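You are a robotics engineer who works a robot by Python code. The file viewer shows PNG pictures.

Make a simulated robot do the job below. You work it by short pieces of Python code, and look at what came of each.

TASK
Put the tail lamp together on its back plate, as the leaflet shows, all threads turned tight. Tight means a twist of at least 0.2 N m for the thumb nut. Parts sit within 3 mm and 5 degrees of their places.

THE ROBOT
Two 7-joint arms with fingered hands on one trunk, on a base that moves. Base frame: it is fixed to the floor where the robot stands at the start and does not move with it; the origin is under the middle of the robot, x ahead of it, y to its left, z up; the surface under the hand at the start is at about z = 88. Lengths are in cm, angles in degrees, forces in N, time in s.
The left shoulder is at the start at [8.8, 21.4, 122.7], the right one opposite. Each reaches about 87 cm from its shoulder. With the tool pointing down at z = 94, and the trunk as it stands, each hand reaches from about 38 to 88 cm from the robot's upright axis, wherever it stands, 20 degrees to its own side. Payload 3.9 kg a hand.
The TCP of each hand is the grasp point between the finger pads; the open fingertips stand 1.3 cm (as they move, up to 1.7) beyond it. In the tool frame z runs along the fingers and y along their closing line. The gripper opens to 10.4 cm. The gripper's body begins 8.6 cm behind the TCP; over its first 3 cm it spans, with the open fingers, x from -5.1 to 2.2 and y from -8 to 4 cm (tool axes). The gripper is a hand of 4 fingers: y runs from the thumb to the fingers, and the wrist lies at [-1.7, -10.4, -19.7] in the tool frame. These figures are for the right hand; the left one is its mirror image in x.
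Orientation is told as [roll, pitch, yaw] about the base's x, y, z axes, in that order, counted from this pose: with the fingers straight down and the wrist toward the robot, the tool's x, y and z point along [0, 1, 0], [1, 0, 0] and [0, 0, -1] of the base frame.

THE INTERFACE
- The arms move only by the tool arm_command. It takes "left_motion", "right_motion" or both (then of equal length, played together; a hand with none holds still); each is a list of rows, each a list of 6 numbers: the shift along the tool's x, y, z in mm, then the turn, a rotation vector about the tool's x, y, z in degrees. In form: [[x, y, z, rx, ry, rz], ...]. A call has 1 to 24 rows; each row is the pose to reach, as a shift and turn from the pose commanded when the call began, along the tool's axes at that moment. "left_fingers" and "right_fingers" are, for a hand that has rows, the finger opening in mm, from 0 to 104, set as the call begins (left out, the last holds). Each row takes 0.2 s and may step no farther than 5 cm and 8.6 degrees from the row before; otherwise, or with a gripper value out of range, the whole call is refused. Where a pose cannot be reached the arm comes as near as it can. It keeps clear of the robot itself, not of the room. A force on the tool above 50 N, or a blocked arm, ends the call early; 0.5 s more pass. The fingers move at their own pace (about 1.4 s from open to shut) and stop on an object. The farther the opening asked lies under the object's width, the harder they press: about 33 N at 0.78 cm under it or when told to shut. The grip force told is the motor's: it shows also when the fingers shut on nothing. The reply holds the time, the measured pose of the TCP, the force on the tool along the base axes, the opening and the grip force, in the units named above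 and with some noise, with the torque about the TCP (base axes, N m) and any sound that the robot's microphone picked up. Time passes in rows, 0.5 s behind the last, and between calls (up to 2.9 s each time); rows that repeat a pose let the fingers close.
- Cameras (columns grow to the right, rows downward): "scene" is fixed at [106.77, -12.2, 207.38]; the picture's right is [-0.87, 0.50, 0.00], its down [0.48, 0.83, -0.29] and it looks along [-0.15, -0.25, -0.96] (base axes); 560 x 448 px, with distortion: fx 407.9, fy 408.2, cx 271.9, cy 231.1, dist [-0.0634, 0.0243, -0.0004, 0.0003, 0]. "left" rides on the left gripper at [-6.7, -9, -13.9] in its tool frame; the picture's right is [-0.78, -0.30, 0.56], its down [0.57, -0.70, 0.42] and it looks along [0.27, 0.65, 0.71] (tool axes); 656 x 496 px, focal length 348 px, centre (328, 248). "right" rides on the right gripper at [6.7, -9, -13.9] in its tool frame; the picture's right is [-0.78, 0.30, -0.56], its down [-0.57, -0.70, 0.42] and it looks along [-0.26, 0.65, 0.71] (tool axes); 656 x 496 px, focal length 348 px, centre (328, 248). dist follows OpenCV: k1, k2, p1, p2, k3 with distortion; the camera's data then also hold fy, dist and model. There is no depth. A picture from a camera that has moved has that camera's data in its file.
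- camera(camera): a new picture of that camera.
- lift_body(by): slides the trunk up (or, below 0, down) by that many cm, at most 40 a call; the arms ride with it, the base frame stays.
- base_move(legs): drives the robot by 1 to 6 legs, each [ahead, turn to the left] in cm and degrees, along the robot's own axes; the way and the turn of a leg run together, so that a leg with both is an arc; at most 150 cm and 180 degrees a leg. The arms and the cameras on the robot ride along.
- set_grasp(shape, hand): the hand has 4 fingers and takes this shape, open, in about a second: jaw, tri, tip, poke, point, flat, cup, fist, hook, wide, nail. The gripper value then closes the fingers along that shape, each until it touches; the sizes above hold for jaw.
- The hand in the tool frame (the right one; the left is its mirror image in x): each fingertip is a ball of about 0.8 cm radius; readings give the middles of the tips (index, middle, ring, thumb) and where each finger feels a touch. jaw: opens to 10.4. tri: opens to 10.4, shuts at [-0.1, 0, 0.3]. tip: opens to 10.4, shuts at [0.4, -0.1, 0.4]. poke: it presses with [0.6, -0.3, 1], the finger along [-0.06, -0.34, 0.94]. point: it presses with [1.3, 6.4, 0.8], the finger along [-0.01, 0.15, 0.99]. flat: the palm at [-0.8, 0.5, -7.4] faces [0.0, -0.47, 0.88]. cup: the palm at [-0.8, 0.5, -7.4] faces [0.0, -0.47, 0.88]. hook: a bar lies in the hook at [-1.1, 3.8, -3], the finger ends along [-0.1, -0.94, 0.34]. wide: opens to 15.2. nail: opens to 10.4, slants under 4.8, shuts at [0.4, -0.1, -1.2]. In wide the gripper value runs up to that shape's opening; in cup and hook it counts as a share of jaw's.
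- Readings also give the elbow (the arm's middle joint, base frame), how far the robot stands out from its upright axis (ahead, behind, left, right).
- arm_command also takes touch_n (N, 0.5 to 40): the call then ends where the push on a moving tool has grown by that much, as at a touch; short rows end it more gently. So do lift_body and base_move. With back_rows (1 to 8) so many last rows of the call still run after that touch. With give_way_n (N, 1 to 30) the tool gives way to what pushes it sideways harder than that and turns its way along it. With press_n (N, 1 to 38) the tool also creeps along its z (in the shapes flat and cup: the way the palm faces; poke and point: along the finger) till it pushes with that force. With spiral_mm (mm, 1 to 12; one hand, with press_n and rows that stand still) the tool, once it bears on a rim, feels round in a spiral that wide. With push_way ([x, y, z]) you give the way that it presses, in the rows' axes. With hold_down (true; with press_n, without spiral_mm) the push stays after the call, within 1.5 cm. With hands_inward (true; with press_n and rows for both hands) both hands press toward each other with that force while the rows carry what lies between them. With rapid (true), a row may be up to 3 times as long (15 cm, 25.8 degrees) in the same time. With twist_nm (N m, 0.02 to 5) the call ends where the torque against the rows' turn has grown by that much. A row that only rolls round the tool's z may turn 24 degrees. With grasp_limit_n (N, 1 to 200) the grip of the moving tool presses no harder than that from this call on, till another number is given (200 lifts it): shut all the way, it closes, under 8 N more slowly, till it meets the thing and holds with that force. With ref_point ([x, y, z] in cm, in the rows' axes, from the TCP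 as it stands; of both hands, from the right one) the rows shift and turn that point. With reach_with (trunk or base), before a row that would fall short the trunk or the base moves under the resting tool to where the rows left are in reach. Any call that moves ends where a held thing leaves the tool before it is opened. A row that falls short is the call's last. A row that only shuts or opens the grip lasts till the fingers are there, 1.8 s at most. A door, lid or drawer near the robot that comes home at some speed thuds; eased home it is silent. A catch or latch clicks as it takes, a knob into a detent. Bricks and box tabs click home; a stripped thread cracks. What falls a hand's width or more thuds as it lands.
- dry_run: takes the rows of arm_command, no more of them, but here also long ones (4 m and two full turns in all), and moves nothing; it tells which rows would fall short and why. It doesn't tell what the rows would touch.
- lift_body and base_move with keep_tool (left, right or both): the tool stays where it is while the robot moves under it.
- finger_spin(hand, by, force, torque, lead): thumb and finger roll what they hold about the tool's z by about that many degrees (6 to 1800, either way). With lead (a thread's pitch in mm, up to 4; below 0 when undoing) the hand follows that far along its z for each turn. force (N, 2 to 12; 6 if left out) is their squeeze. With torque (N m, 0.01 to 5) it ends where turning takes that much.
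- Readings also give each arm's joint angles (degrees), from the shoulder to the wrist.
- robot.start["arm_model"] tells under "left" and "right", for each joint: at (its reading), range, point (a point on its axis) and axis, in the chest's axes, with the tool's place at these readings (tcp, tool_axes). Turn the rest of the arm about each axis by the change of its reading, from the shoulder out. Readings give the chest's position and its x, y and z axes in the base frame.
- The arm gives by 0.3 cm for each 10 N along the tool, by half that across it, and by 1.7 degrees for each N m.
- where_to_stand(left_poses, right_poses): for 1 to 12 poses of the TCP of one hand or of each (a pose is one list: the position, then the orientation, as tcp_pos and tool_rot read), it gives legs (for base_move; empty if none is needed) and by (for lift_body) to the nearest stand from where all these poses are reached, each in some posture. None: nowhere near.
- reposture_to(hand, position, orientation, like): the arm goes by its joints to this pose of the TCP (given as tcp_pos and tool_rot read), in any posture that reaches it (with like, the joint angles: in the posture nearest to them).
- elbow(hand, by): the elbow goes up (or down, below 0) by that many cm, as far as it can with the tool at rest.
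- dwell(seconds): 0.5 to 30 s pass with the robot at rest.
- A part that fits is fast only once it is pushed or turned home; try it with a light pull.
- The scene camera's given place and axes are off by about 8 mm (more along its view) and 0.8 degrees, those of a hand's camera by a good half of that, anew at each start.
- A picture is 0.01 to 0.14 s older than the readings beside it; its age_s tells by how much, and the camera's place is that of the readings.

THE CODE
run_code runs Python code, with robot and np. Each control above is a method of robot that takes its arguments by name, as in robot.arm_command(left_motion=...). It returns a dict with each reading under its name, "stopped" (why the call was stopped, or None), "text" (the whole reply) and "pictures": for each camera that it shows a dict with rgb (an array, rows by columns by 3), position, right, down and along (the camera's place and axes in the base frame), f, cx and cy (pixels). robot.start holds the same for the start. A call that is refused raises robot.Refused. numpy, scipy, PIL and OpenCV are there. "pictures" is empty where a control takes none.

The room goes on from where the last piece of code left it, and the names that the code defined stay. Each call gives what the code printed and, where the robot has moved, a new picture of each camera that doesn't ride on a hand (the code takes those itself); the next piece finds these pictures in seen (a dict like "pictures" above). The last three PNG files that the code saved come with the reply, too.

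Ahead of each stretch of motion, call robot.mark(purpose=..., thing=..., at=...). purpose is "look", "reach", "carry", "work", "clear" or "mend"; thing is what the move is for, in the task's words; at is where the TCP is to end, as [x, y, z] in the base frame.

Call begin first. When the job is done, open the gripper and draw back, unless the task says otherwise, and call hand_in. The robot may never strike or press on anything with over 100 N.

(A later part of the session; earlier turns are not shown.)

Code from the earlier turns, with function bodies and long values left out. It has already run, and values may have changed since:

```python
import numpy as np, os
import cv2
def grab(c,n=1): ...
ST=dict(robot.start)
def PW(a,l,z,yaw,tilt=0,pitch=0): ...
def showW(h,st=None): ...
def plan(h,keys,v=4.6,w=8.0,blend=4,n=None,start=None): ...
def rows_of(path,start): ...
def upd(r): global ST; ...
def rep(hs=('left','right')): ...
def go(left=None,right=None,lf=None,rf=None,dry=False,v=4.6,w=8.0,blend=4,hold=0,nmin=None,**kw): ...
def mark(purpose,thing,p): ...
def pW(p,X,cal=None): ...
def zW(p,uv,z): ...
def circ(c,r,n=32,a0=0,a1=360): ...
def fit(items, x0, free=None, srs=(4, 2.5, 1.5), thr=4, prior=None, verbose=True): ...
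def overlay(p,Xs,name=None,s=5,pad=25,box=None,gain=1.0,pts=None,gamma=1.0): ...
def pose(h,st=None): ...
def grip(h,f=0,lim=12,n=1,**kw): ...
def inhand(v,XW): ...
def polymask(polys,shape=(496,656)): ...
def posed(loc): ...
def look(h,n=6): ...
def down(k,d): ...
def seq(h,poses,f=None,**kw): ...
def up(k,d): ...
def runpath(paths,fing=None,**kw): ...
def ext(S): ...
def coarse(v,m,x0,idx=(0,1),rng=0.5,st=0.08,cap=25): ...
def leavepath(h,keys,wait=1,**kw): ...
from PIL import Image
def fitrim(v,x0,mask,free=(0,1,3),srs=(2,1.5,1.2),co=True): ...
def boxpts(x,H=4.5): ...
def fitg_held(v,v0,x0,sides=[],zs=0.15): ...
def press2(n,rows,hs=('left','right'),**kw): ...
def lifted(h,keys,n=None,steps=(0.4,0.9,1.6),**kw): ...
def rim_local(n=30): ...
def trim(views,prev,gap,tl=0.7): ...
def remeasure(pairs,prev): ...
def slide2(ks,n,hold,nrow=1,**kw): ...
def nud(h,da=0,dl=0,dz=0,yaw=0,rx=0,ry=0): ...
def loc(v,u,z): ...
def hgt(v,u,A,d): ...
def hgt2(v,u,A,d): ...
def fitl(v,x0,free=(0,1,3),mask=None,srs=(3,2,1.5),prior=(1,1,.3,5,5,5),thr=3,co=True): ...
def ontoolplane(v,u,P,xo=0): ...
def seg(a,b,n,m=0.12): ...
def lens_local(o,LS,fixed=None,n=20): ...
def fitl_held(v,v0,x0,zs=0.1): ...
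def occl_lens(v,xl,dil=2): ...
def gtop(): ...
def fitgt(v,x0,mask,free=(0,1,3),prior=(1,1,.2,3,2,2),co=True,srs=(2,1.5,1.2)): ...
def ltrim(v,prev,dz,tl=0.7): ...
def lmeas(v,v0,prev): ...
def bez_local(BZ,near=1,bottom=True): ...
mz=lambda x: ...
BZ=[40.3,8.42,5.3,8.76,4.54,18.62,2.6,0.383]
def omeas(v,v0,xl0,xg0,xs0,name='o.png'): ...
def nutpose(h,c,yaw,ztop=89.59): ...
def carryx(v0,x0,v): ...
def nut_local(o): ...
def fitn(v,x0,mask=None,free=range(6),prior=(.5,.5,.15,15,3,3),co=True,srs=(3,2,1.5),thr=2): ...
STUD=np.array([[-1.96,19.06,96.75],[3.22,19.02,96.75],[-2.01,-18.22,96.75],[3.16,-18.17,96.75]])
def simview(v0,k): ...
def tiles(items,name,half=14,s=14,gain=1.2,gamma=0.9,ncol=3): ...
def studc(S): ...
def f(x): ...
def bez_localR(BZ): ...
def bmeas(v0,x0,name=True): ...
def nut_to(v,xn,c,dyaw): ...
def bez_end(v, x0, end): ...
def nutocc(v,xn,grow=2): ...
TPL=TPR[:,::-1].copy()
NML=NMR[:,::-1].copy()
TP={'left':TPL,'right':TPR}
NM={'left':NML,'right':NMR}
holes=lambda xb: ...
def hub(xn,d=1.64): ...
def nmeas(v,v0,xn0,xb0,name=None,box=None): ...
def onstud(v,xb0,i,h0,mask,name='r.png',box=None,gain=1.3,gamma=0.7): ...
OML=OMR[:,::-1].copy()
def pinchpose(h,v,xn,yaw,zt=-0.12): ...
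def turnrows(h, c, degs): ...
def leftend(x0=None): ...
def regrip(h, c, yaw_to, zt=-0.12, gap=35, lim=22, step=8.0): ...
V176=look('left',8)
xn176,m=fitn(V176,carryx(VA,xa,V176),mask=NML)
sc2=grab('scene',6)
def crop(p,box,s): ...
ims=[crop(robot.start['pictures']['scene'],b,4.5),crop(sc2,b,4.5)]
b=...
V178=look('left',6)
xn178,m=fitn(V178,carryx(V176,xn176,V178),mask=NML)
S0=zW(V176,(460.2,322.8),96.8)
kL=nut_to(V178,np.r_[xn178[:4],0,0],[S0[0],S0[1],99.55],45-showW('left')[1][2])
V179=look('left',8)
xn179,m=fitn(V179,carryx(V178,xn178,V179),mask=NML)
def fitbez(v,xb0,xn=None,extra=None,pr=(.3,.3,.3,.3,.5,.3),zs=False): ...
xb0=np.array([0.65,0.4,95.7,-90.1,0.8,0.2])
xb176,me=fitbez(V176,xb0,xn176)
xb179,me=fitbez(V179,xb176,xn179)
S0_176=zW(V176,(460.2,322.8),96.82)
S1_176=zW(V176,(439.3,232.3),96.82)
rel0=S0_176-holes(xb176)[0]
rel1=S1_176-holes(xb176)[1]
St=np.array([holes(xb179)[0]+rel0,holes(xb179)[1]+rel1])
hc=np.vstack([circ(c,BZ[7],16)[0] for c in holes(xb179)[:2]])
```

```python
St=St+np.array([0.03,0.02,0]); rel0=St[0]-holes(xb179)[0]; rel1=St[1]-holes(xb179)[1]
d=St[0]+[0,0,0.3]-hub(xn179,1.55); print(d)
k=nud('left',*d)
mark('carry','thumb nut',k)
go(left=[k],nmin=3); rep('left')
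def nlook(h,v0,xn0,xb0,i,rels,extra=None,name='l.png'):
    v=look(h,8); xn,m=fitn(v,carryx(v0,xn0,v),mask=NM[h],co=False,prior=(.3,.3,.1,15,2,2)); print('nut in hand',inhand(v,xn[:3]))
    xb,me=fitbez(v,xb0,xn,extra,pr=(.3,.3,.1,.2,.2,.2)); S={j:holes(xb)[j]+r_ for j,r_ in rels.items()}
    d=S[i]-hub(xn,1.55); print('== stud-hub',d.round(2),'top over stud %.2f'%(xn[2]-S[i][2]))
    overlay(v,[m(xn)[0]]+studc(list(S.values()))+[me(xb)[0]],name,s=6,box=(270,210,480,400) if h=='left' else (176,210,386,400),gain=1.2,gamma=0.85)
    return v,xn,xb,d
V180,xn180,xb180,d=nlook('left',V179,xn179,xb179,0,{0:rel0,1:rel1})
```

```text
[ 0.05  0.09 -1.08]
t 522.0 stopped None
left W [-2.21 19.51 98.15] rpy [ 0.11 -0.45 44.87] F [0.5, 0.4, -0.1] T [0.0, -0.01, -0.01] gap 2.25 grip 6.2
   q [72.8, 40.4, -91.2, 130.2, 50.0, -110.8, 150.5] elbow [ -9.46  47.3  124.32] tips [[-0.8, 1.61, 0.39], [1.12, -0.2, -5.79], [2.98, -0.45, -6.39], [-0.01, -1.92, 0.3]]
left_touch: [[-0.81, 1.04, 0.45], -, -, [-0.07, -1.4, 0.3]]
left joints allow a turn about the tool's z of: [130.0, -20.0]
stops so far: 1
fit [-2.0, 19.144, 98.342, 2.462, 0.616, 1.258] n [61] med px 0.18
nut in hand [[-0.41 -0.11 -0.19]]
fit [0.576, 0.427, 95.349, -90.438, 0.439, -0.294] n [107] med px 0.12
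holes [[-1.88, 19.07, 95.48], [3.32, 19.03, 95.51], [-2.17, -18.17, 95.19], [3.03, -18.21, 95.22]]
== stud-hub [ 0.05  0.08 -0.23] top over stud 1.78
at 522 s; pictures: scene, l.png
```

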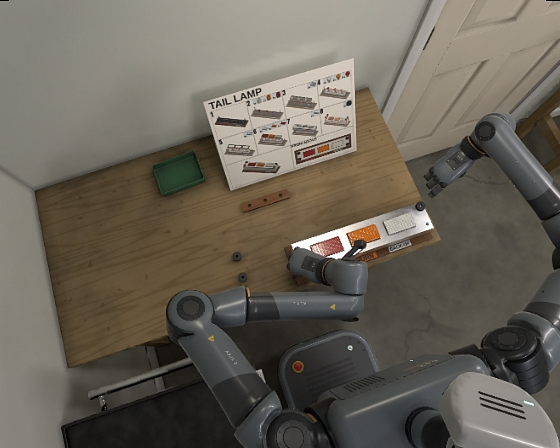

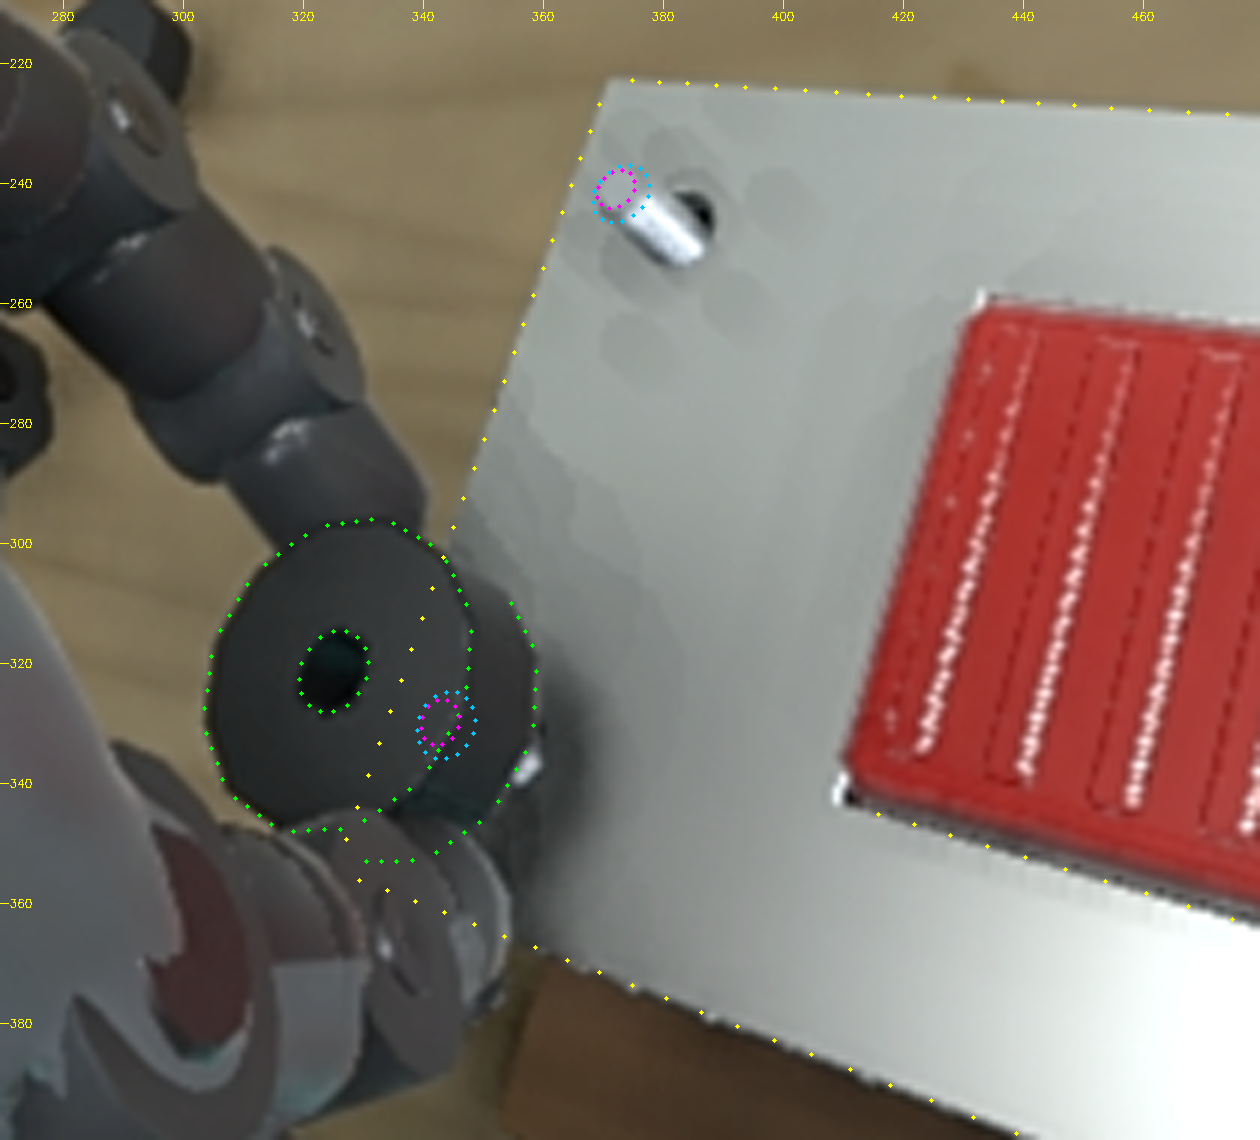

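```python
k=nud('left',0.05,0.08,-0.15)
mark('carry','thumb nut',down(k,0.8))
slide2({'left':k},3,10); rep('left')
V181,xn181,xb181,d=nlook('left',V180,xn180,xb180,0,{0:rel0,1:rel1})
```

```text
t 524.5 stopped None
left W [-2.12 19.61 97.35] rpy [ 0.06 -0.41 44.92] F [-0.8, 1.3, 1.7] T [0.04, 0.02, -0.02] gap 2.31 grip 5.7
   q [72.0, 40.1, -92.3, 129.3, 48.6, -109.8, 150.5] elbow [ -9.27  47.78 123.79] tips [[-0.83, 1.51, 0.31], [1.12, -0.2, -5.79], [2.98, -0.45, -6.39], [-0.04, -2.12, 0.3]]
left_mean force: [-0.14, 0.89, 0.39]
left_touch: [[-0.86, 0.92, 0.24], -, -, [-0.08, -1.46, 0.29]]
right_mean force: [-0.13, 0.11, -0.12]
left joints allow a turn about the tool's z of: [130.0, -20.0]
stops so far: 1
fit [-1.984, 19.192, 97.559, -0.099, 0.22, -0.826] n [57] med px 0.17
nut in hand [[-0.39 -0.2  -0.21]]
fit [0.618, 0.439, 95.552, -90.384, 0.471, -0.473] n [101] med px 0.11
holes [[-1.86, 19.08, 95.68], [3.34, 19.04, 95.73], [-2.11, -18.16, 95.38], [3.09, -18.2, 95.42]]
== stud-hub [-0.    0.05  0.76] top over stud 0.79
at 524 s; pictures: scene, l.png
```

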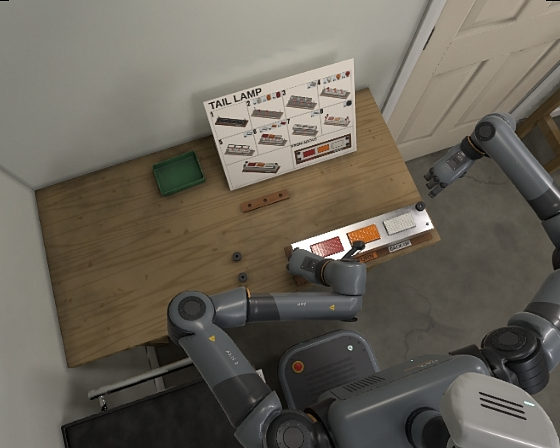

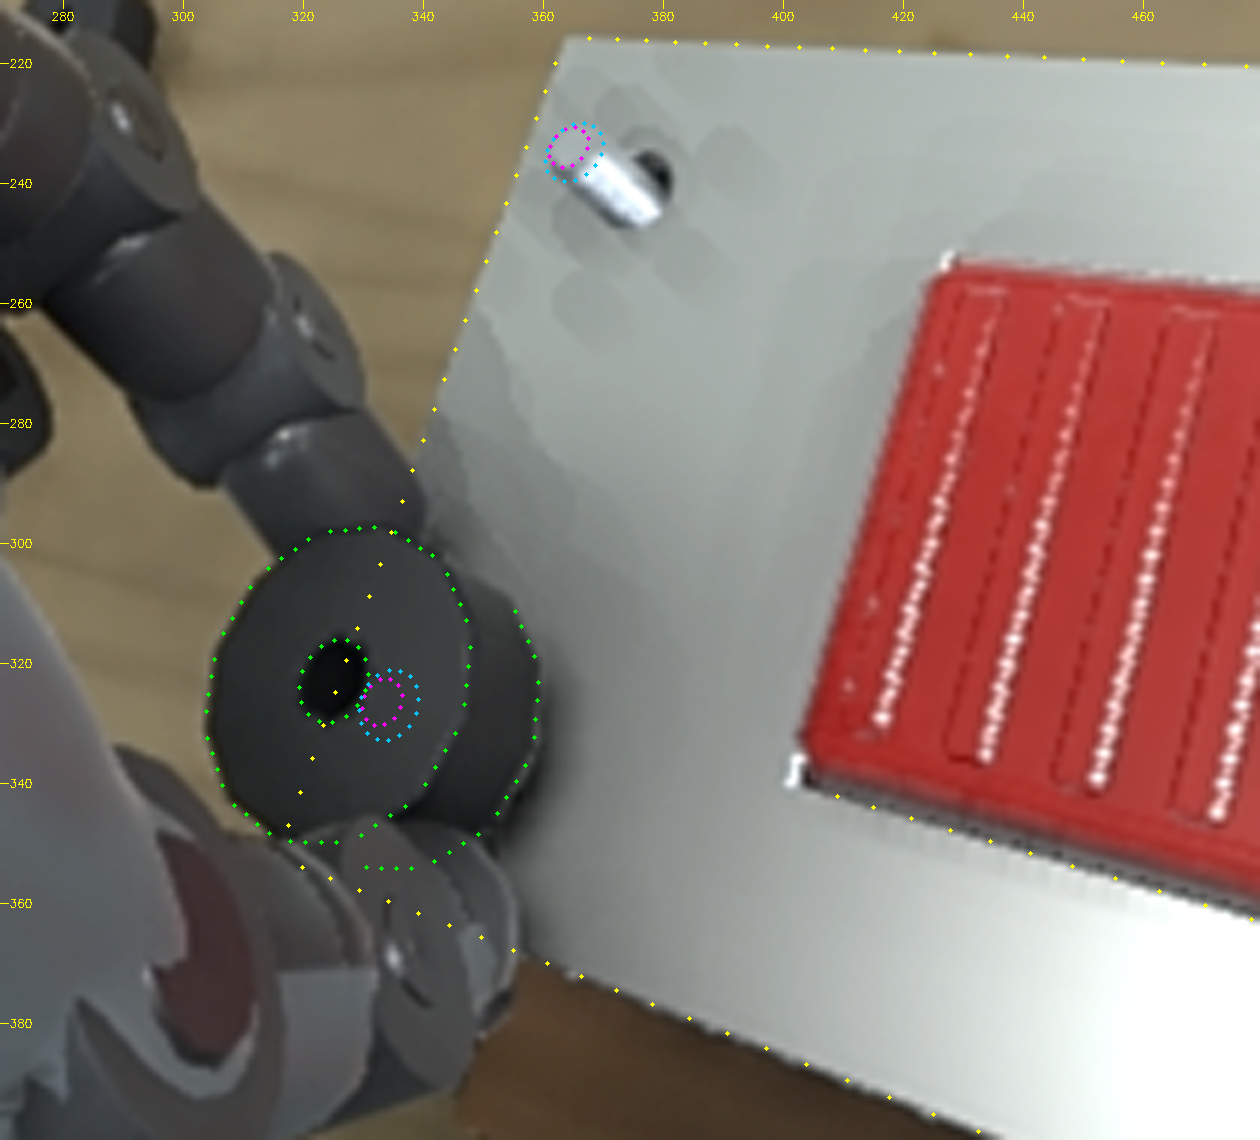

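```python
mark('work','thumb nut',down(pose('left'),0.45))
r=upd(robot.finger_spin(hand='left',by=1300,lead=1.25)); rep('left')
V182=look('left',8)
xn182,xb182=onstud(V182,xb181,0,1.65,OML,name='l.png')
V183=look('right',6)
overlay(V183,[np.zeros((1,3))],'r.png',s=4,box=(160,30,490,330),gain=1.2,gamma=0.8)
```

```text
t 588.5 stopped None
left W [-2.1  18.95 97.18] rpy [  0.49   0.49 -65.48] F [-0.6, 0.2, 0.6] T [0.01, 0.03, 0.01] gap 3.48 grip 0.0
   q [51.3, 67.5, -74.5, 134.8, 52.6, -44.0, 20.4] elbow [-19.57  60.48 123.45] tips [[-0.87, 2.44, 0.43], [1.11, -0.3, -4.66], [3.04, -0.7, -5.5], [-0.02, -2.44, 0.28]]
left_mean force: [0.08, 0.0, 0.53]
left_touch: [[-1.32, 2.51, 1.31], -, -, -]
right_mean force: [-0.07, 0.13, -0.16]
stops so far: 1
fingers rolled: 530.0
strokes: 9
fit [0.706, 0.222, 95.622, -90.158, 0.469, 0.475] n [387] med px 0.14
fit [-1.977, 18.958, 97.476, 4.202, 0.0, 0.0] n [44] med px 0.21
fit [-1.979, 18.964, 97.482, 4.166, 0.0, 0.0] n [41] med px 0.23
fit [-2.044, 18.995, 97.566, 32.771, 0.0, 0.0] n [44] med px 0.26
nut [-1.98 18.96 97.48  4.2   0.    0.  ] hole [-1.84 18.85 95.8 ] top over bezel: by size 1.68, by axis 1.48 side [0.02 0.04] in hand [[ 0.12  0.04 -0.3 ]]
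at 589 s; pictures: scene, l.png, r.png
```

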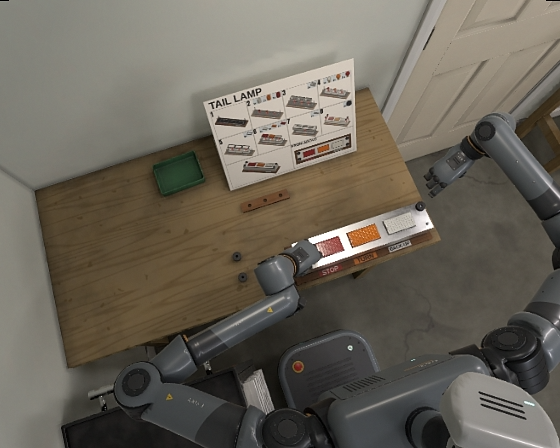

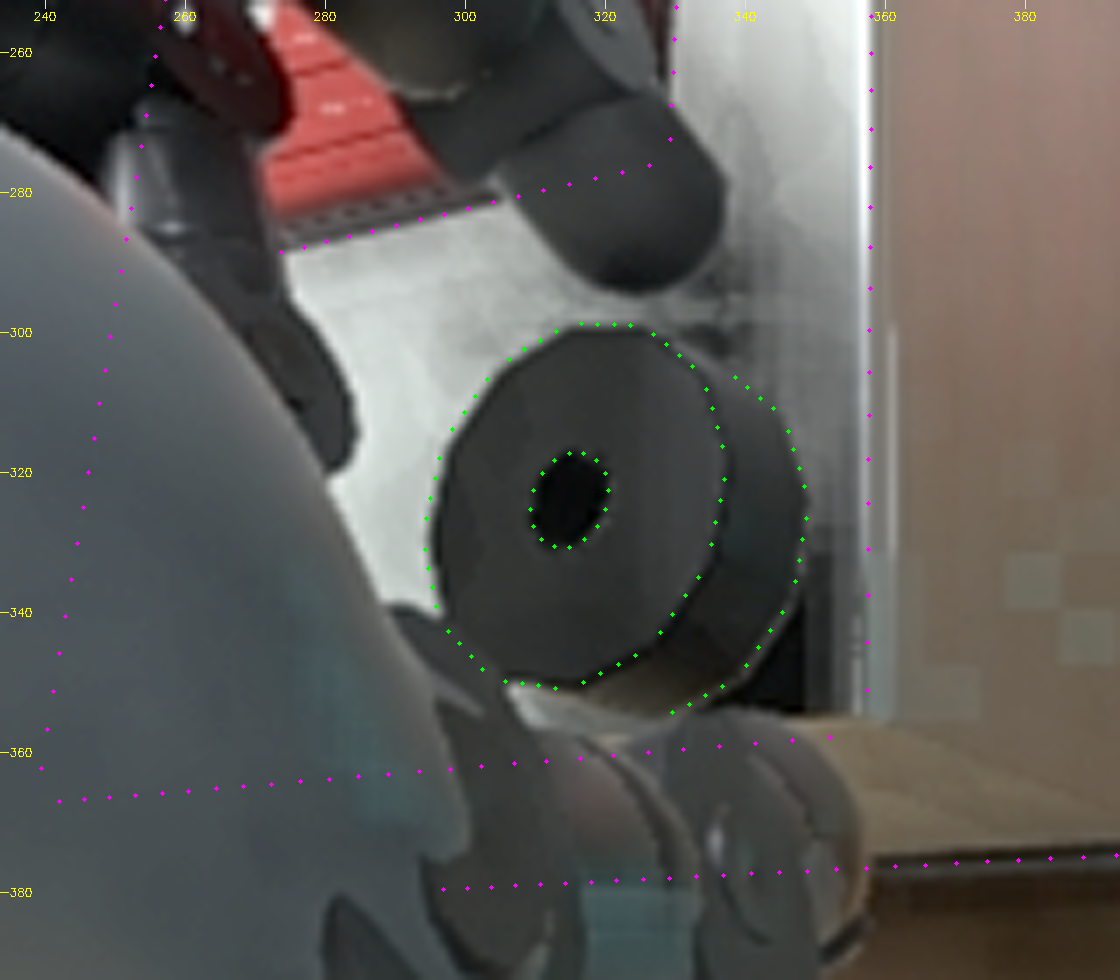

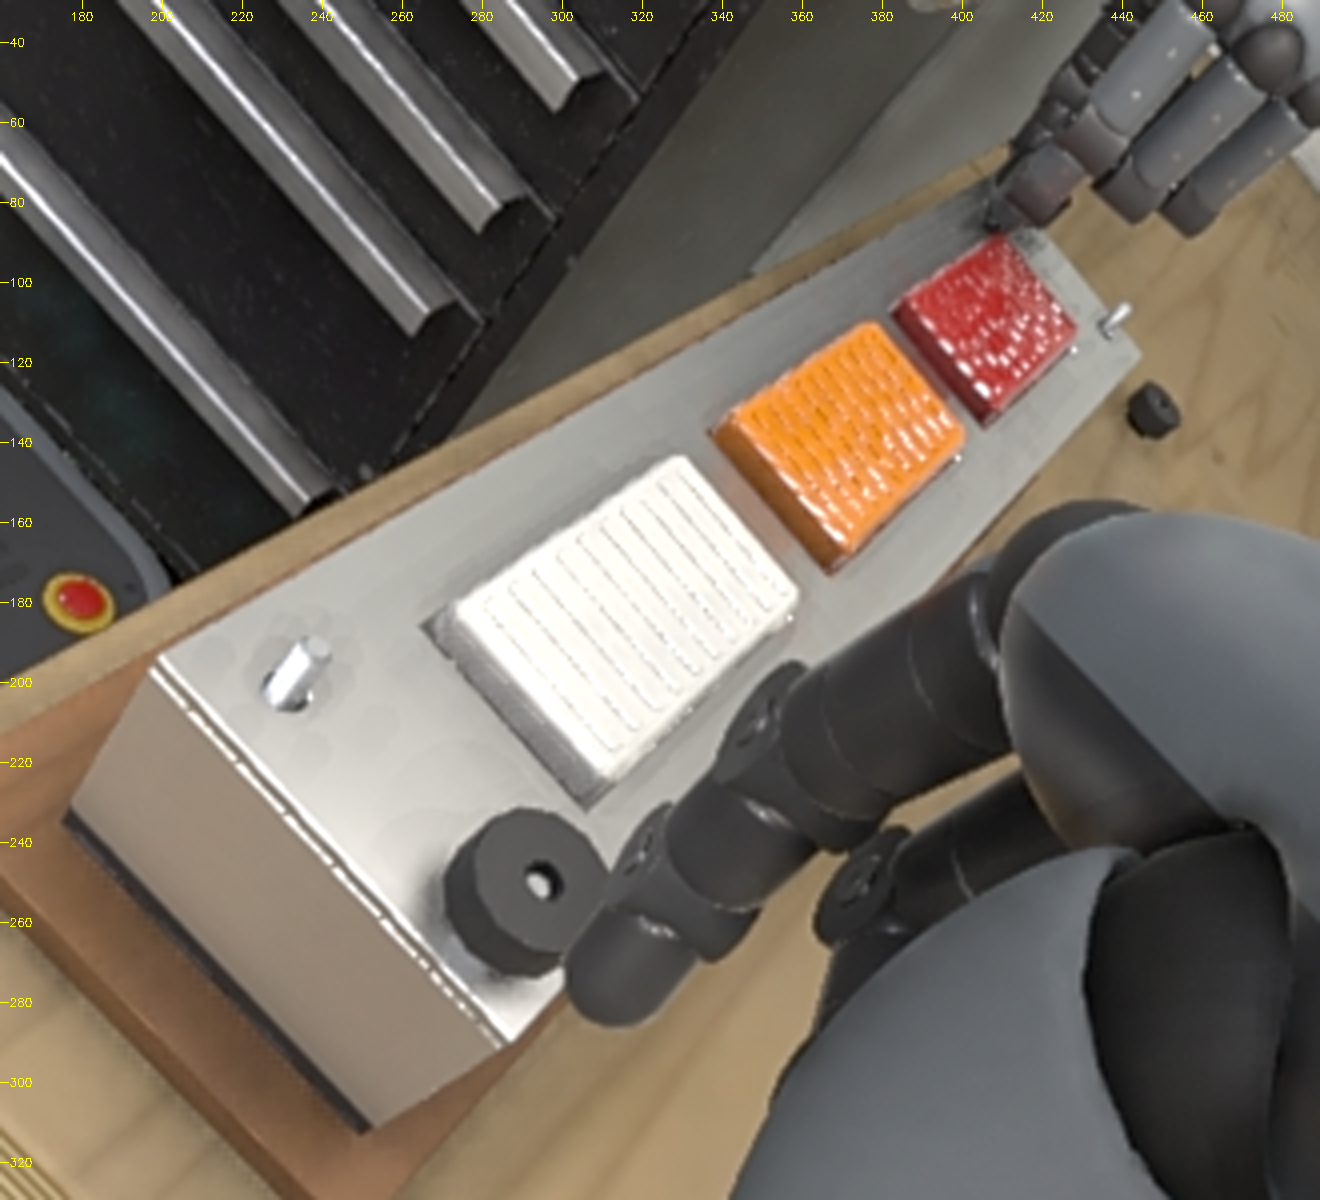

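```python
cL=np.array([-1.98,18.98,97.48])
mark('work','thumb nut',pinchpose('left',None,cL,35))
regrip('left',cL,35,zt=-0.03,lim=14); rep('left')
V184=look('left',6); xn184,xb184=onstud(V184,xb182,0,1.65,NML,name='l.png')
k=up(pose('left'),0.3)
seq('left',[k]*3); rep('left')
V185=look('left',6); xn185,xb185=onstud(V185,xb184,0,1.65,NML,name='o.png')
```

```text
t 593.4 stopped None
left W [-2.16 19.35 97.33] rpy [ 0.1  -0.08 34.97] F [-1.5, -0.8, 0.5] T [0.01, -0.02, 0.03] gap 2.33 grip 14.4
   q [52.8, 38.9, -80.4, 129.5, 28.2, -115.2, 128.3] elbow [-13.59  49.5  115.89] tips [[-0.79, 1.62, 0.39], [1.1, -0.31, -5.17], [2.96, -0.67, -5.8], [0.11, -2.0, 0.3]]
left_mean force: [-0.38, -0.07, 0.16]
left_touch: [[-0.8, 1.11, 0.47], -, -, [0.1, -1.33, 0.22]]
right_mean force: [-0.01, 0.25, -0.16]
left joints allow a turn about the tool's z of: [110.0, -30.0]
stops so far: 1
fit [0.623, 0.276, 95.547, -90.229, 0.277, 0.374] n [144] med px 0.13
fit [-2.042, 19.057, 97.326, -1.391, 0.0, 0.0] n [59] med px 0.14
fit [-2.046, 19.05, 97.338, -0.927, 0.0, 0.0] n [55] med px 0.13
fit [-2.038, 19.056, 97.329, 28.891, 0.0, 0.0] n [58] med px 0.15
nut [-2.05 19.05 97.34 -0.93  0.    0.  ] hole [-1.9  18.91 95.65] top over bezel: by size 1.68, by axis 1.81 side [-0.17  0.05] in hand [[-0.31 -0.08 -0.01]]
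t 594.1 stopped None
left W [-2.1  19.48 97.51] rpy [ 0.24 -0.04 34.94] F [-0.9, 1.5, -6.7] T [0.0, 0.0, 0.01] gap 2.27 grip 14.2
   q [52.8, 38.9, -80.2, 129.6, 28.4, -115.4, 128.2] elbow [-13.59  49.5  115.89] tips [[-0.79, 1.62, 0.39], [1.12, -0.29, -5.72], [3.07, -0.52, -6.36], [0.11, -2.0, 0.3]]
left_mean force: [-1.1, -0.13, -5.23]
left_touch: [[-0.79, 1.12, 0.44], -, -, [0.12, -1.4, 0.2]]
right_mean force: [0.01, 0.14, -0.15]
left joints allow a turn about the tool's z of: [110.0, -30.0]
stops so far: 1
fit [0.65, 0.378, 95.586, -90.26, 0.309, 0.395] n [143] med px 0.13
fit [-2.006, 19.143, 97.397, -0.077, 0.0, 0.0] n [56] med px 0.18
fit [-2.005, 19.144, 97.396, 1.66, 0.0, 0.0] n [52] med px 0.16
fit [-2.008, 19.128, 97.419, 28.186, 0.0, 0.0] n [55] med px 0.13
nut [-2.01 19.13 97.42 28.19  0.    0.  ] hole [-1.86 19.01 95.7 ] top over bezel: by size 1.71, by axis 1.81 side [-0.16  0.05] in hand [[-0.34 -0.13  0.09]]
at 594 s; pictures: scene, l.png, o.png
```

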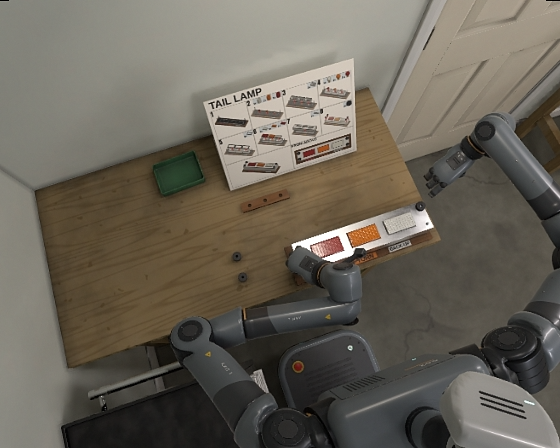

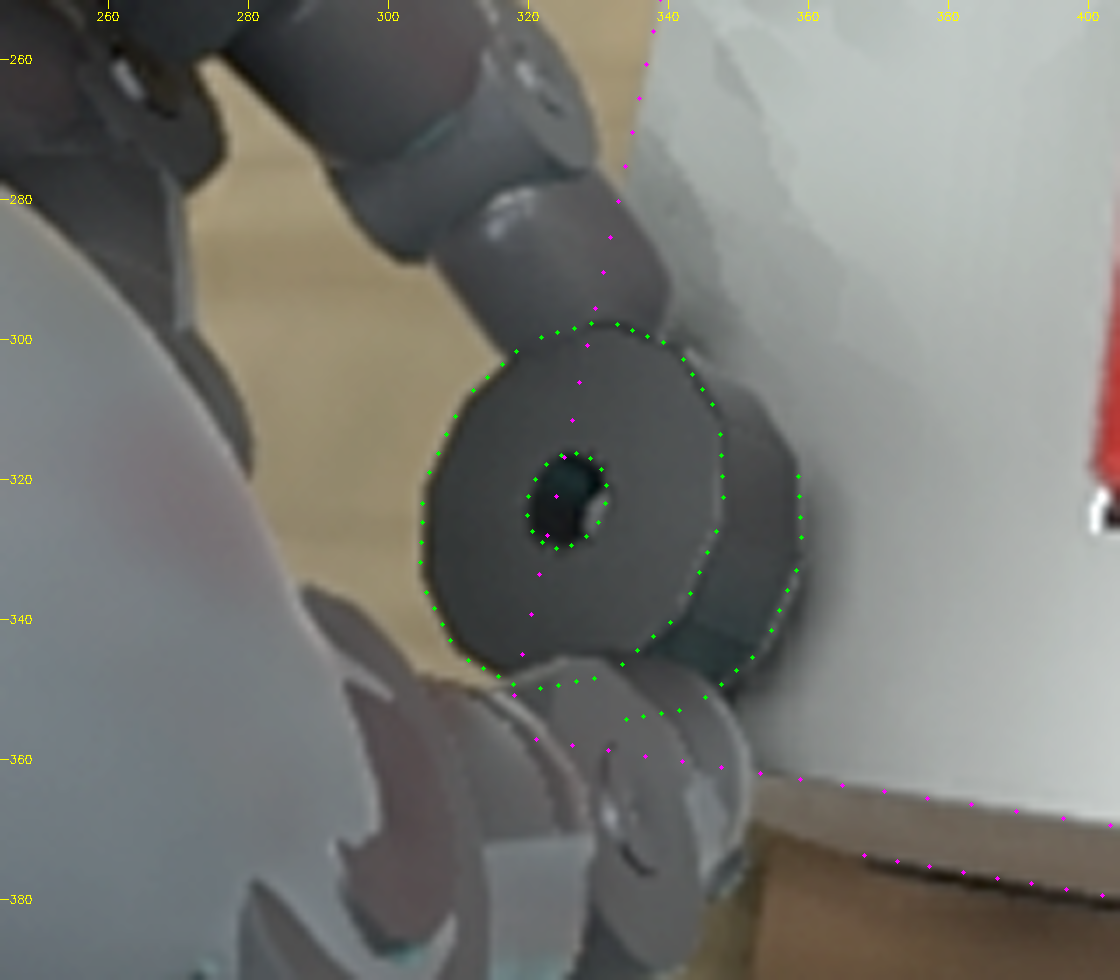

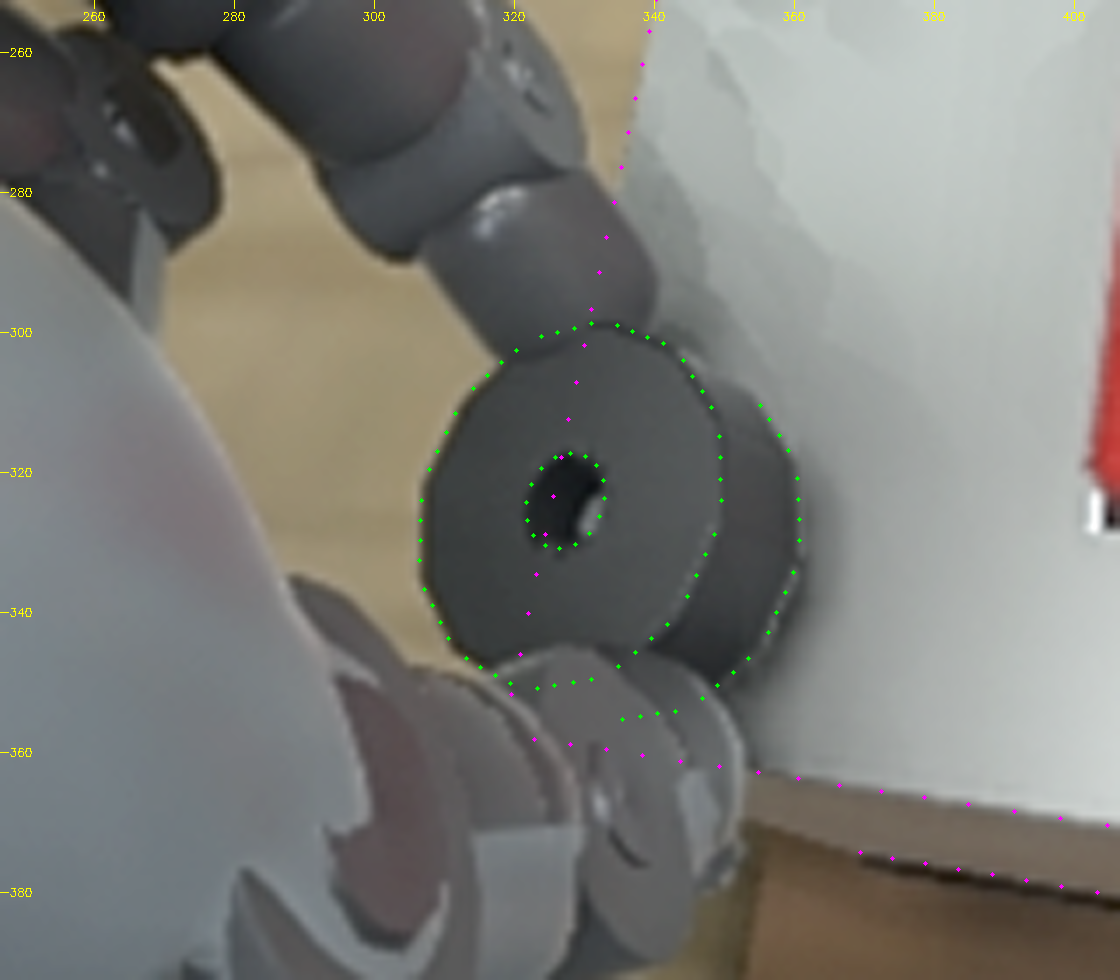

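```python
mark('work','thumb nut',down(pose('left'),0.5))
seq('left',[down(pose('left'),0.3)])
r=upd(robot.finger_spin(hand='left',by=720,lead=1.25,force=8)); rep('left')
V186=look('left',8)
xn186,xb186=onstud(V186,xb184,0,1.65,OML,name='l.png')
```

```text
t 656.7 stopped None
left W [-2.24 18.97 97.3 ] rpy [  1.04   0.44 -55.3 ] F [0.7, -0.5, 0.3] T [-0.01, 0.0, -0.02] gap 3.2 grip 0.0
   q [35.8, 61.2, -61.8, 136.4, 40.7, -56.0, 28.0] elbow [-22.05  59.64 117.48] tips [[-0.85, 2.21, 0.39], [1.11, -0.42, -4.63], [2.92, -0.67, -5.53], [-0.03, -2.41, 0.31]]
left_mean force: [-0.13, 0.85, -0.47]
right_mean force: [-0.04, -0.03, -0.02]
stops so far: 1
fingers rolled: 510.0
strokes: 9
fit [0.608, 0.301, 95.494, -90.231, 0.345, 0.431] n [344] med px 0.12
fit [-1.953, 18.957, 97.165, -8.195, 0.0, 0.0] n [45] med px 0.18
fit [-2.118, 19.027, 97.39, 16.954, 0.0, 0.0] n [46] med px 0.23
fit [-1.946, 18.953, 97.156, 21.306, 0.0, 0.0] n [45] med px 0.18
nut [-1.95 18.96 97.16 -8.2   0.    0.  ] hole [-1.92 18.93 95.62] top over bezel: by size 1.54, by axis 1.49 side [0.   0.02] in hand [[0.23 0.18 0.14]]
at 657 s; pictures: scene, l.png
```

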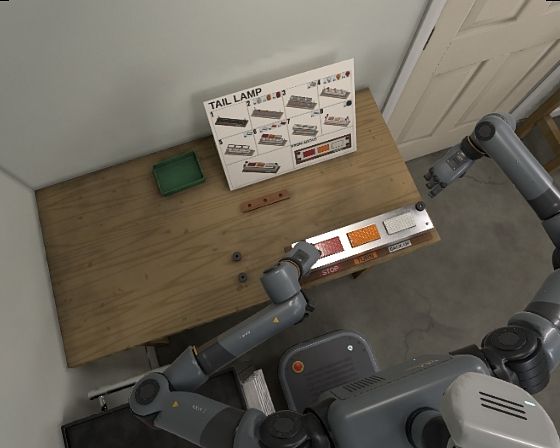

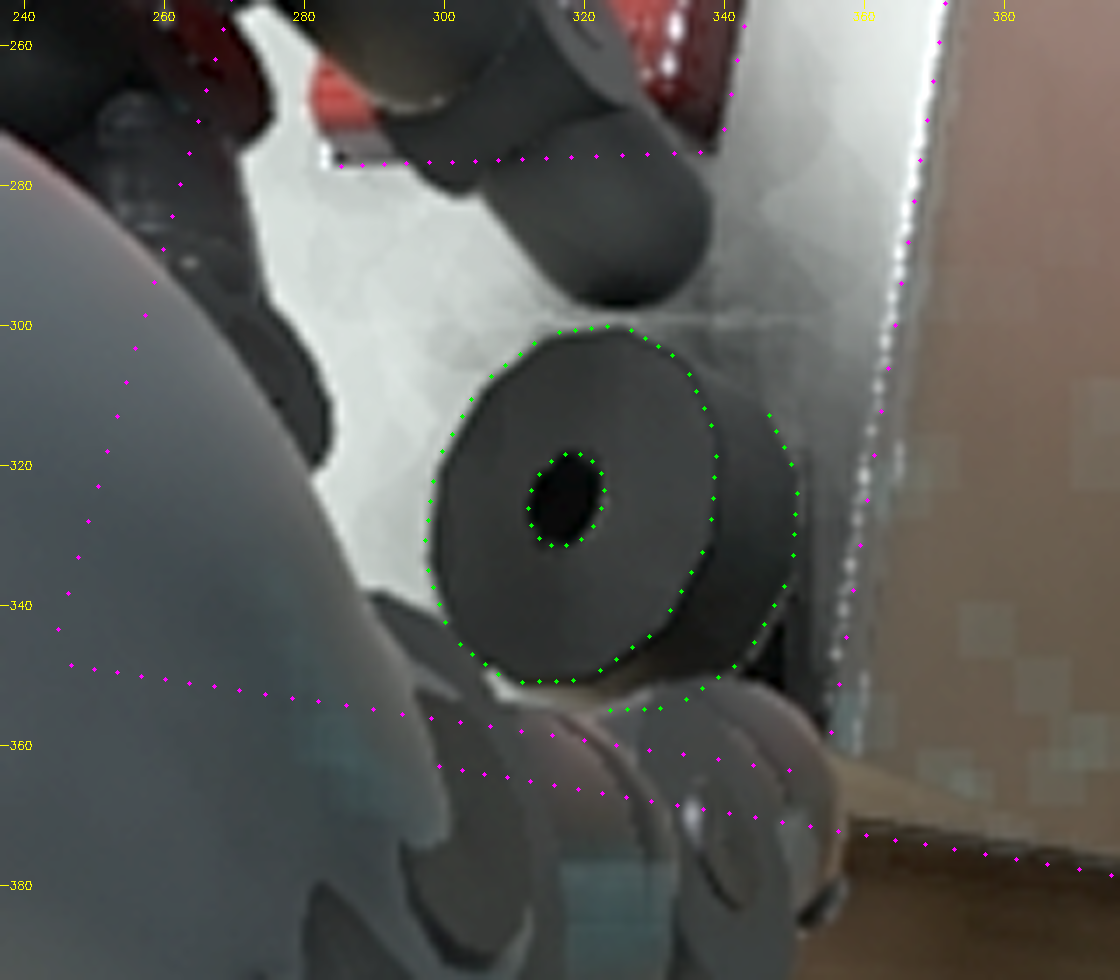

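```python
p0=pose('left'); kB=PW(1.9,36.3,95.0,-48)
pl=leavepath('left',[up(p0,2.6),PW(0,27,100,-51),PW(1.9,36.3,97.5,-48),kB],wait=1,blend=2,v=3.8)
print(len(pl),robot.dry_run(left_motion=rows_of(pl,pose('left')))['text'])
mark('reach','thumb nut',kB)
runpath({'left':pl},{'left':42}); rep('left')
V187=look('left',6)
Image.fromarray(V187['rgb']).resize((1312,992),Image.BICUBIC).save('r.png')
def findnut(v,c,mask=None,name='l.png'):
    best=None
    for y in (0,10,20):
        x,m=fitn(v,[c[0],c[1],89.58,y,0,0],mask=mask,free=(0,1,2,3),prior=(.5,.5,.1,30,2,2))
        it,xx,ms=fit.last; res=(((pW(v,m(x)[0])-ms[0][0])*ms[0][1]).sum(1))[ms[0][2]]; sc=np.mean(np.minimum(np.abs(res),1))
        if best is None or sc<best[0]: best=(sc,x,m)
    _,x,m=best; u=pW(v,np.array([x[:3]]))[0].astype(int)
    overlay(v,[m(x)[0]],name,s=10,box=(u[0]-40,u[1]-40,u[0]+40,u[1]+40),gain=2.0,gamma=0.8); return x
xB=findnut(V187,(1.85,36.1)); print(xB)
```

```text
9 every row is in reach
left fingertips at the last pose, as now bent (base frame): [[103.0, -35.0, 94.6], [106.3, -35.4, 99.6], [107.6, -36.9, 100.5], [107.4, -33.4, 94.7]]
t 659.2 stopped None
left W [ 2.04 36.42 94.96] rpy [  0.12  -0.28 -48.04] F [0.4, -0.8, -0.4] T [0.0, -0.02, 0.04] gap 4.25 grip 0.0
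   q [24.8, 86.8, -51.7, 130.7, 64.1, -33.1, 8.8] elbow [-29.86  65.39 126.43] tips [[-0.86, 2.83, 0.38], [1.11, -0.42, -4.63], [2.96, -0.71, -5.42], [-0.01, -3.02, 0.3]]
left joints allow a turn about the tool's z of: [190.0, -140.0]
stops so far: 1
fit [1.868, 36.025, 89.571, -0.597, 0.0, 0.0] n [84] med px 0.20
fit [1.838, 36.028, 89.62, 0.928, 0.0, 0.0] n [84] med px 0.18
fit [1.88, 36.019, 89.55, 28.491, 0.0, 0.0] n [80] med px 0.19
[ 1.88 36.02 89.55 28.49  0.    0.  ]
at 659 s; pictures: scene, r.png, l.png
```

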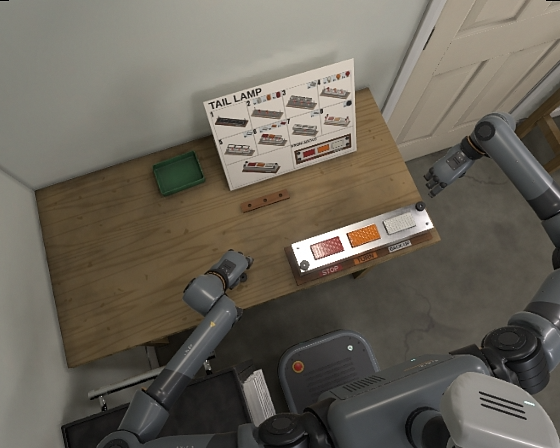

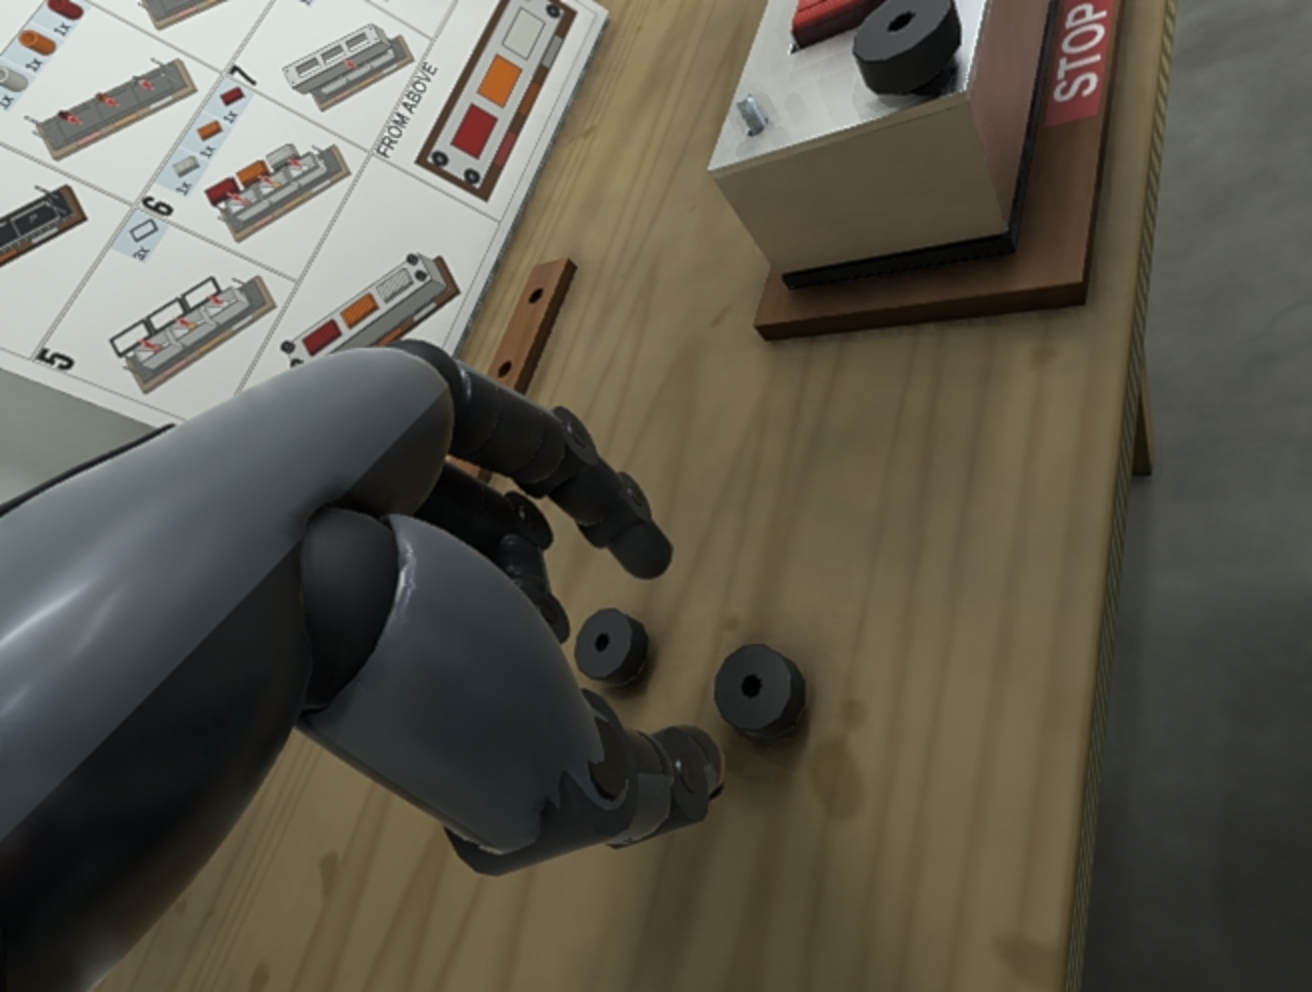

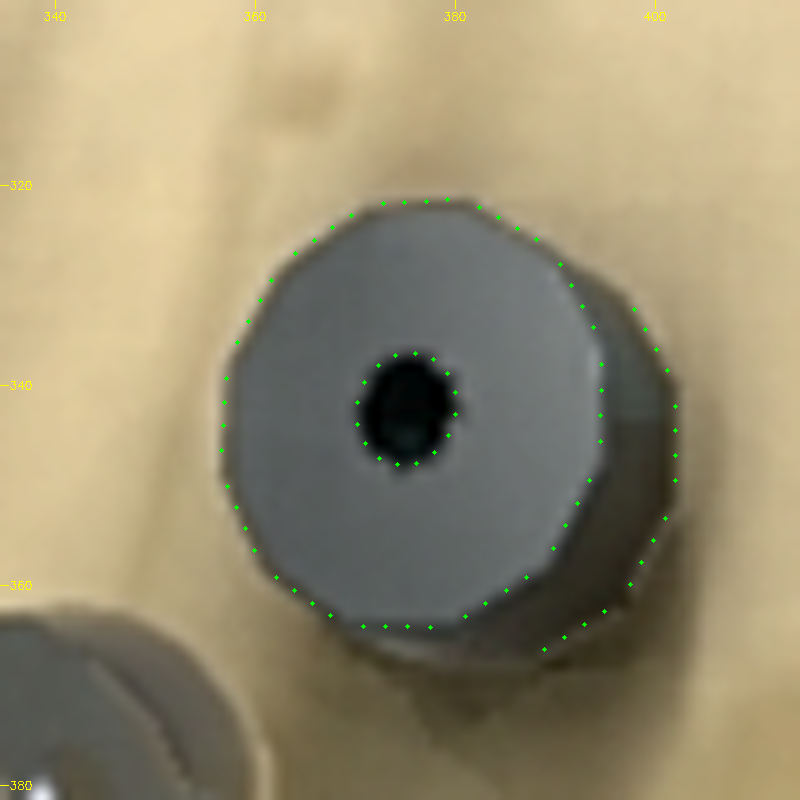

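```python
xC=findnut(V187,(8.25,35.8),mask=TPL&~polymask([[(286,300),(330,300),(330,342),(290,342)]]),name='o.png'); print(xC)
kB=nutpose('left',xB,-36,ztop=89.66)
mark('reach','thumb nut',kB)
go(left=[up(kB,2.5),kB],v=2.2,blend=1.5); rep('left')
V188=look('left',4); x,m=fitn(V188,xB); print(inhand(V188,x[:3]))
```

```text
fit [8.242, 35.789, 89.571, -0.086, 0.0, 0.0] n [78] med px 0.18
fit [8.197, 35.8, 89.624, 5.771, 0.0, 0.0] n [78] med px 0.22
fit [8.194, 35.802, 89.626, 28.843, 0.0, 0.0] n [77] med px 0.19
[ 8.19 35.8  89.63 28.84  0.    0.  ]
t 660.4 stopped None
left W [ 2.12 36.25 89.53] rpy [ -0.35   0.26 -36.13] F [0.2, -0.2, -0.3] T [0.0, 0.0, 0.0] gap 4.25 grip 0.0
   q [16.9, 77.7, -52.8, 125.9, 39.5, -35.0, 29.9] elbow [-30.56  64.74 121.05] tips [[-0.86, 2.83, 0.38], [1.11, -0.42, -4.63], [2.96, -0.71, -5.42], [-0.01, -3.02, 0.3]]
left joints allow a turn about the tool's z of: [210.0, -100.0]
stops so far: 1
fit [1.802, 36.071, 89.661, 29.859, 0.912, 1.312] n [83] med px 0.21
[[-0.33 -0.15 -0.13]]
at 660 s; pictures: scene, o.png
```

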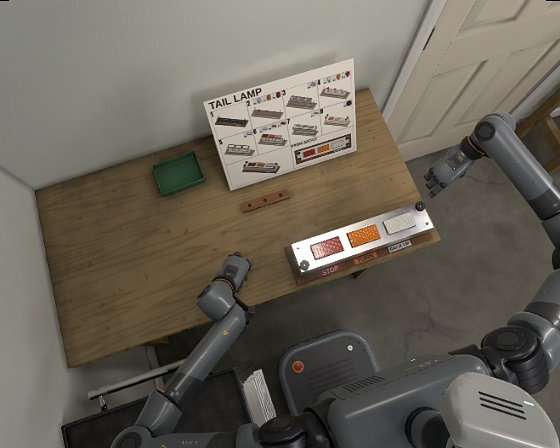

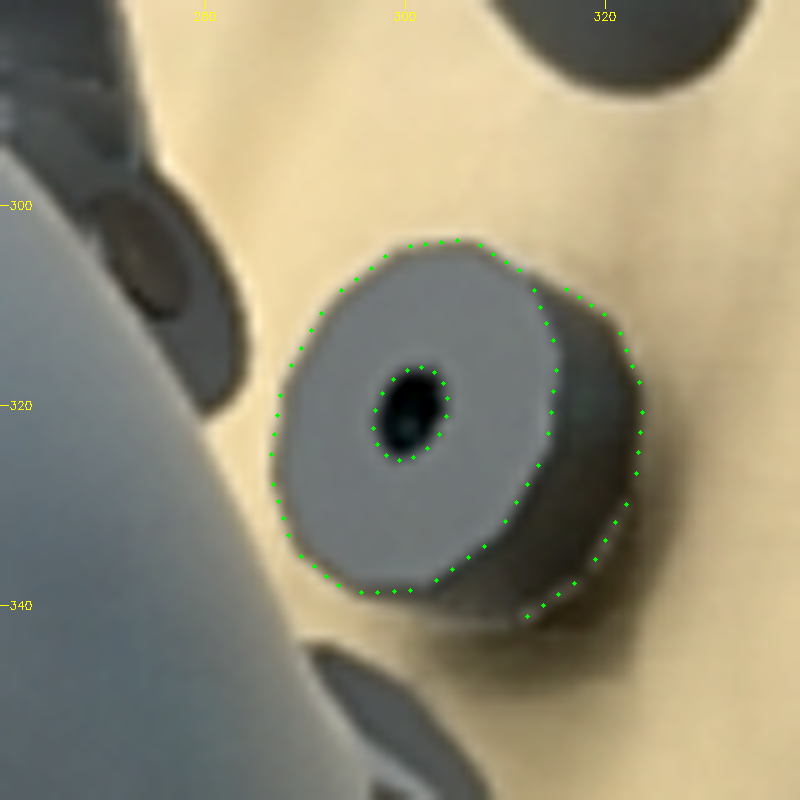

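```python
mark('reach','thumb nut',pose('left'))
grip('left',0,6)
V189=look('left',4); xn189,m=fitn(V189,x,mask=NML); print(inhand(V189,xn189[:3]),ST['left_touch'])
kL=nut_to(V189,np.r_[xn189[:4],0,0],[-1.97,-18.17,99.6],-42-showW('left')[1][2])
pl=lifted('left',[PW(4,35,101,-42),PW(4,22,101.2,-48),PW(0,-5,101,-44),up(kL,0.6),kL],steps=(0.5,1.2,2.2),blend=4,v=4.2)
pr=[pose('right')]*3+plan('right',[PW(9,-28.5,101,92)],n=8); pr+=[pr[-1]]*(len(pl)-len(pr))
print(len(pl),robot.dry_run(left_motion=rows_of(pl,pose('left')),right_motion=rows_of(pr,pose('right')))['text'])
mark('carry','thumb nut',kL)
runpath({'left':pl,'right':pr}); rep()
V190=look('left',8)
xn190,m=fitn(V190,carryx(V189,xn189,V190),mask=NML); print(inhand(V190,xn190[:3]))
overlay(V190,[m(xn190)[0],studc(STUD)[1]],'l.png',s=2,box=(0,0,656,496),gain=1.0,gamma=0.9)
```

```text
fit [1.915, 36.06, 89.58, 29.96, 1.584, 0.766] n [57] med px 0.18
[[-0.26 -0.05 -0.03]] [[-0.61, 1.2, 0.37], None, None, [-0.2, -1.36, 0.33]]
20 every row is in reach
left fingertips at the last pose, as now bent (base frame): [[50.8, -21.2, 99.1], [53.6, -21.5, 104.3], [55.0, -22.8, 105.1], [54.3, -19.6, 99.2]]
right fingertips at the last pose, as now bent (base frame): [[43.0, -28.9, 100.6], [39.9, -30.5, 105.6], [39.2, -32.3, 106.4], [37.6, -29.0, 100.7]]
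t 666.5 stopped None
left W [ -1.71 -18.16  99.55] rpy [ -0.18   0.11 -41.8 ] F [-0.2, -0.6, -0.5] T [0.0, 0.0, -0.01] gap 2.03 grip 5.7
   q [74.4, -6.5, -80.0, 77.7, 36.9, -66.5, 64.5] elbow [-11.38  25.09 119.58] tips [[-0.82, 1.59, 0.41], [1.2, -0.31, -5.67], [3.07, -0.48, -6.42], [-0.01, -1.9, 0.31]]
right W [  9.1  -28.71 101.02] rpy [ 0.45  0.09 91.97] F [-0.4, -0.2, -0.3] T [-0.01, -0.02, -0.02] gap 3.73 grip 0.1
   q [38.7, 71.4, -30.9, 71.1, 114.2, -92.3, -88.2] elbow [-23.05 -32.68 123.72] tips [[0.94, 2.5, 0.35], [-1.13, -0.3, -4.67], [-3.01, -0.72, -5.41], [-0.01, -2.76, 0.34]]
left_touch: [[-0.75, 1.1, 0.37], -, -, [-0.25, -1.26, 0.35]]
left joints allow a turn about the tool's z of: [70.0, -20.0]
right joints allow a turn about the tool's z of: [70.0, -100.0]
stops so far: 1
fit [-1.904, -18.338, 99.585, 23.695, 2.054, -0.655] n [57] med px 0.38
[[-0.26 -0.02 -0.03]]
at 666 s; pictures: scene, l.png
```

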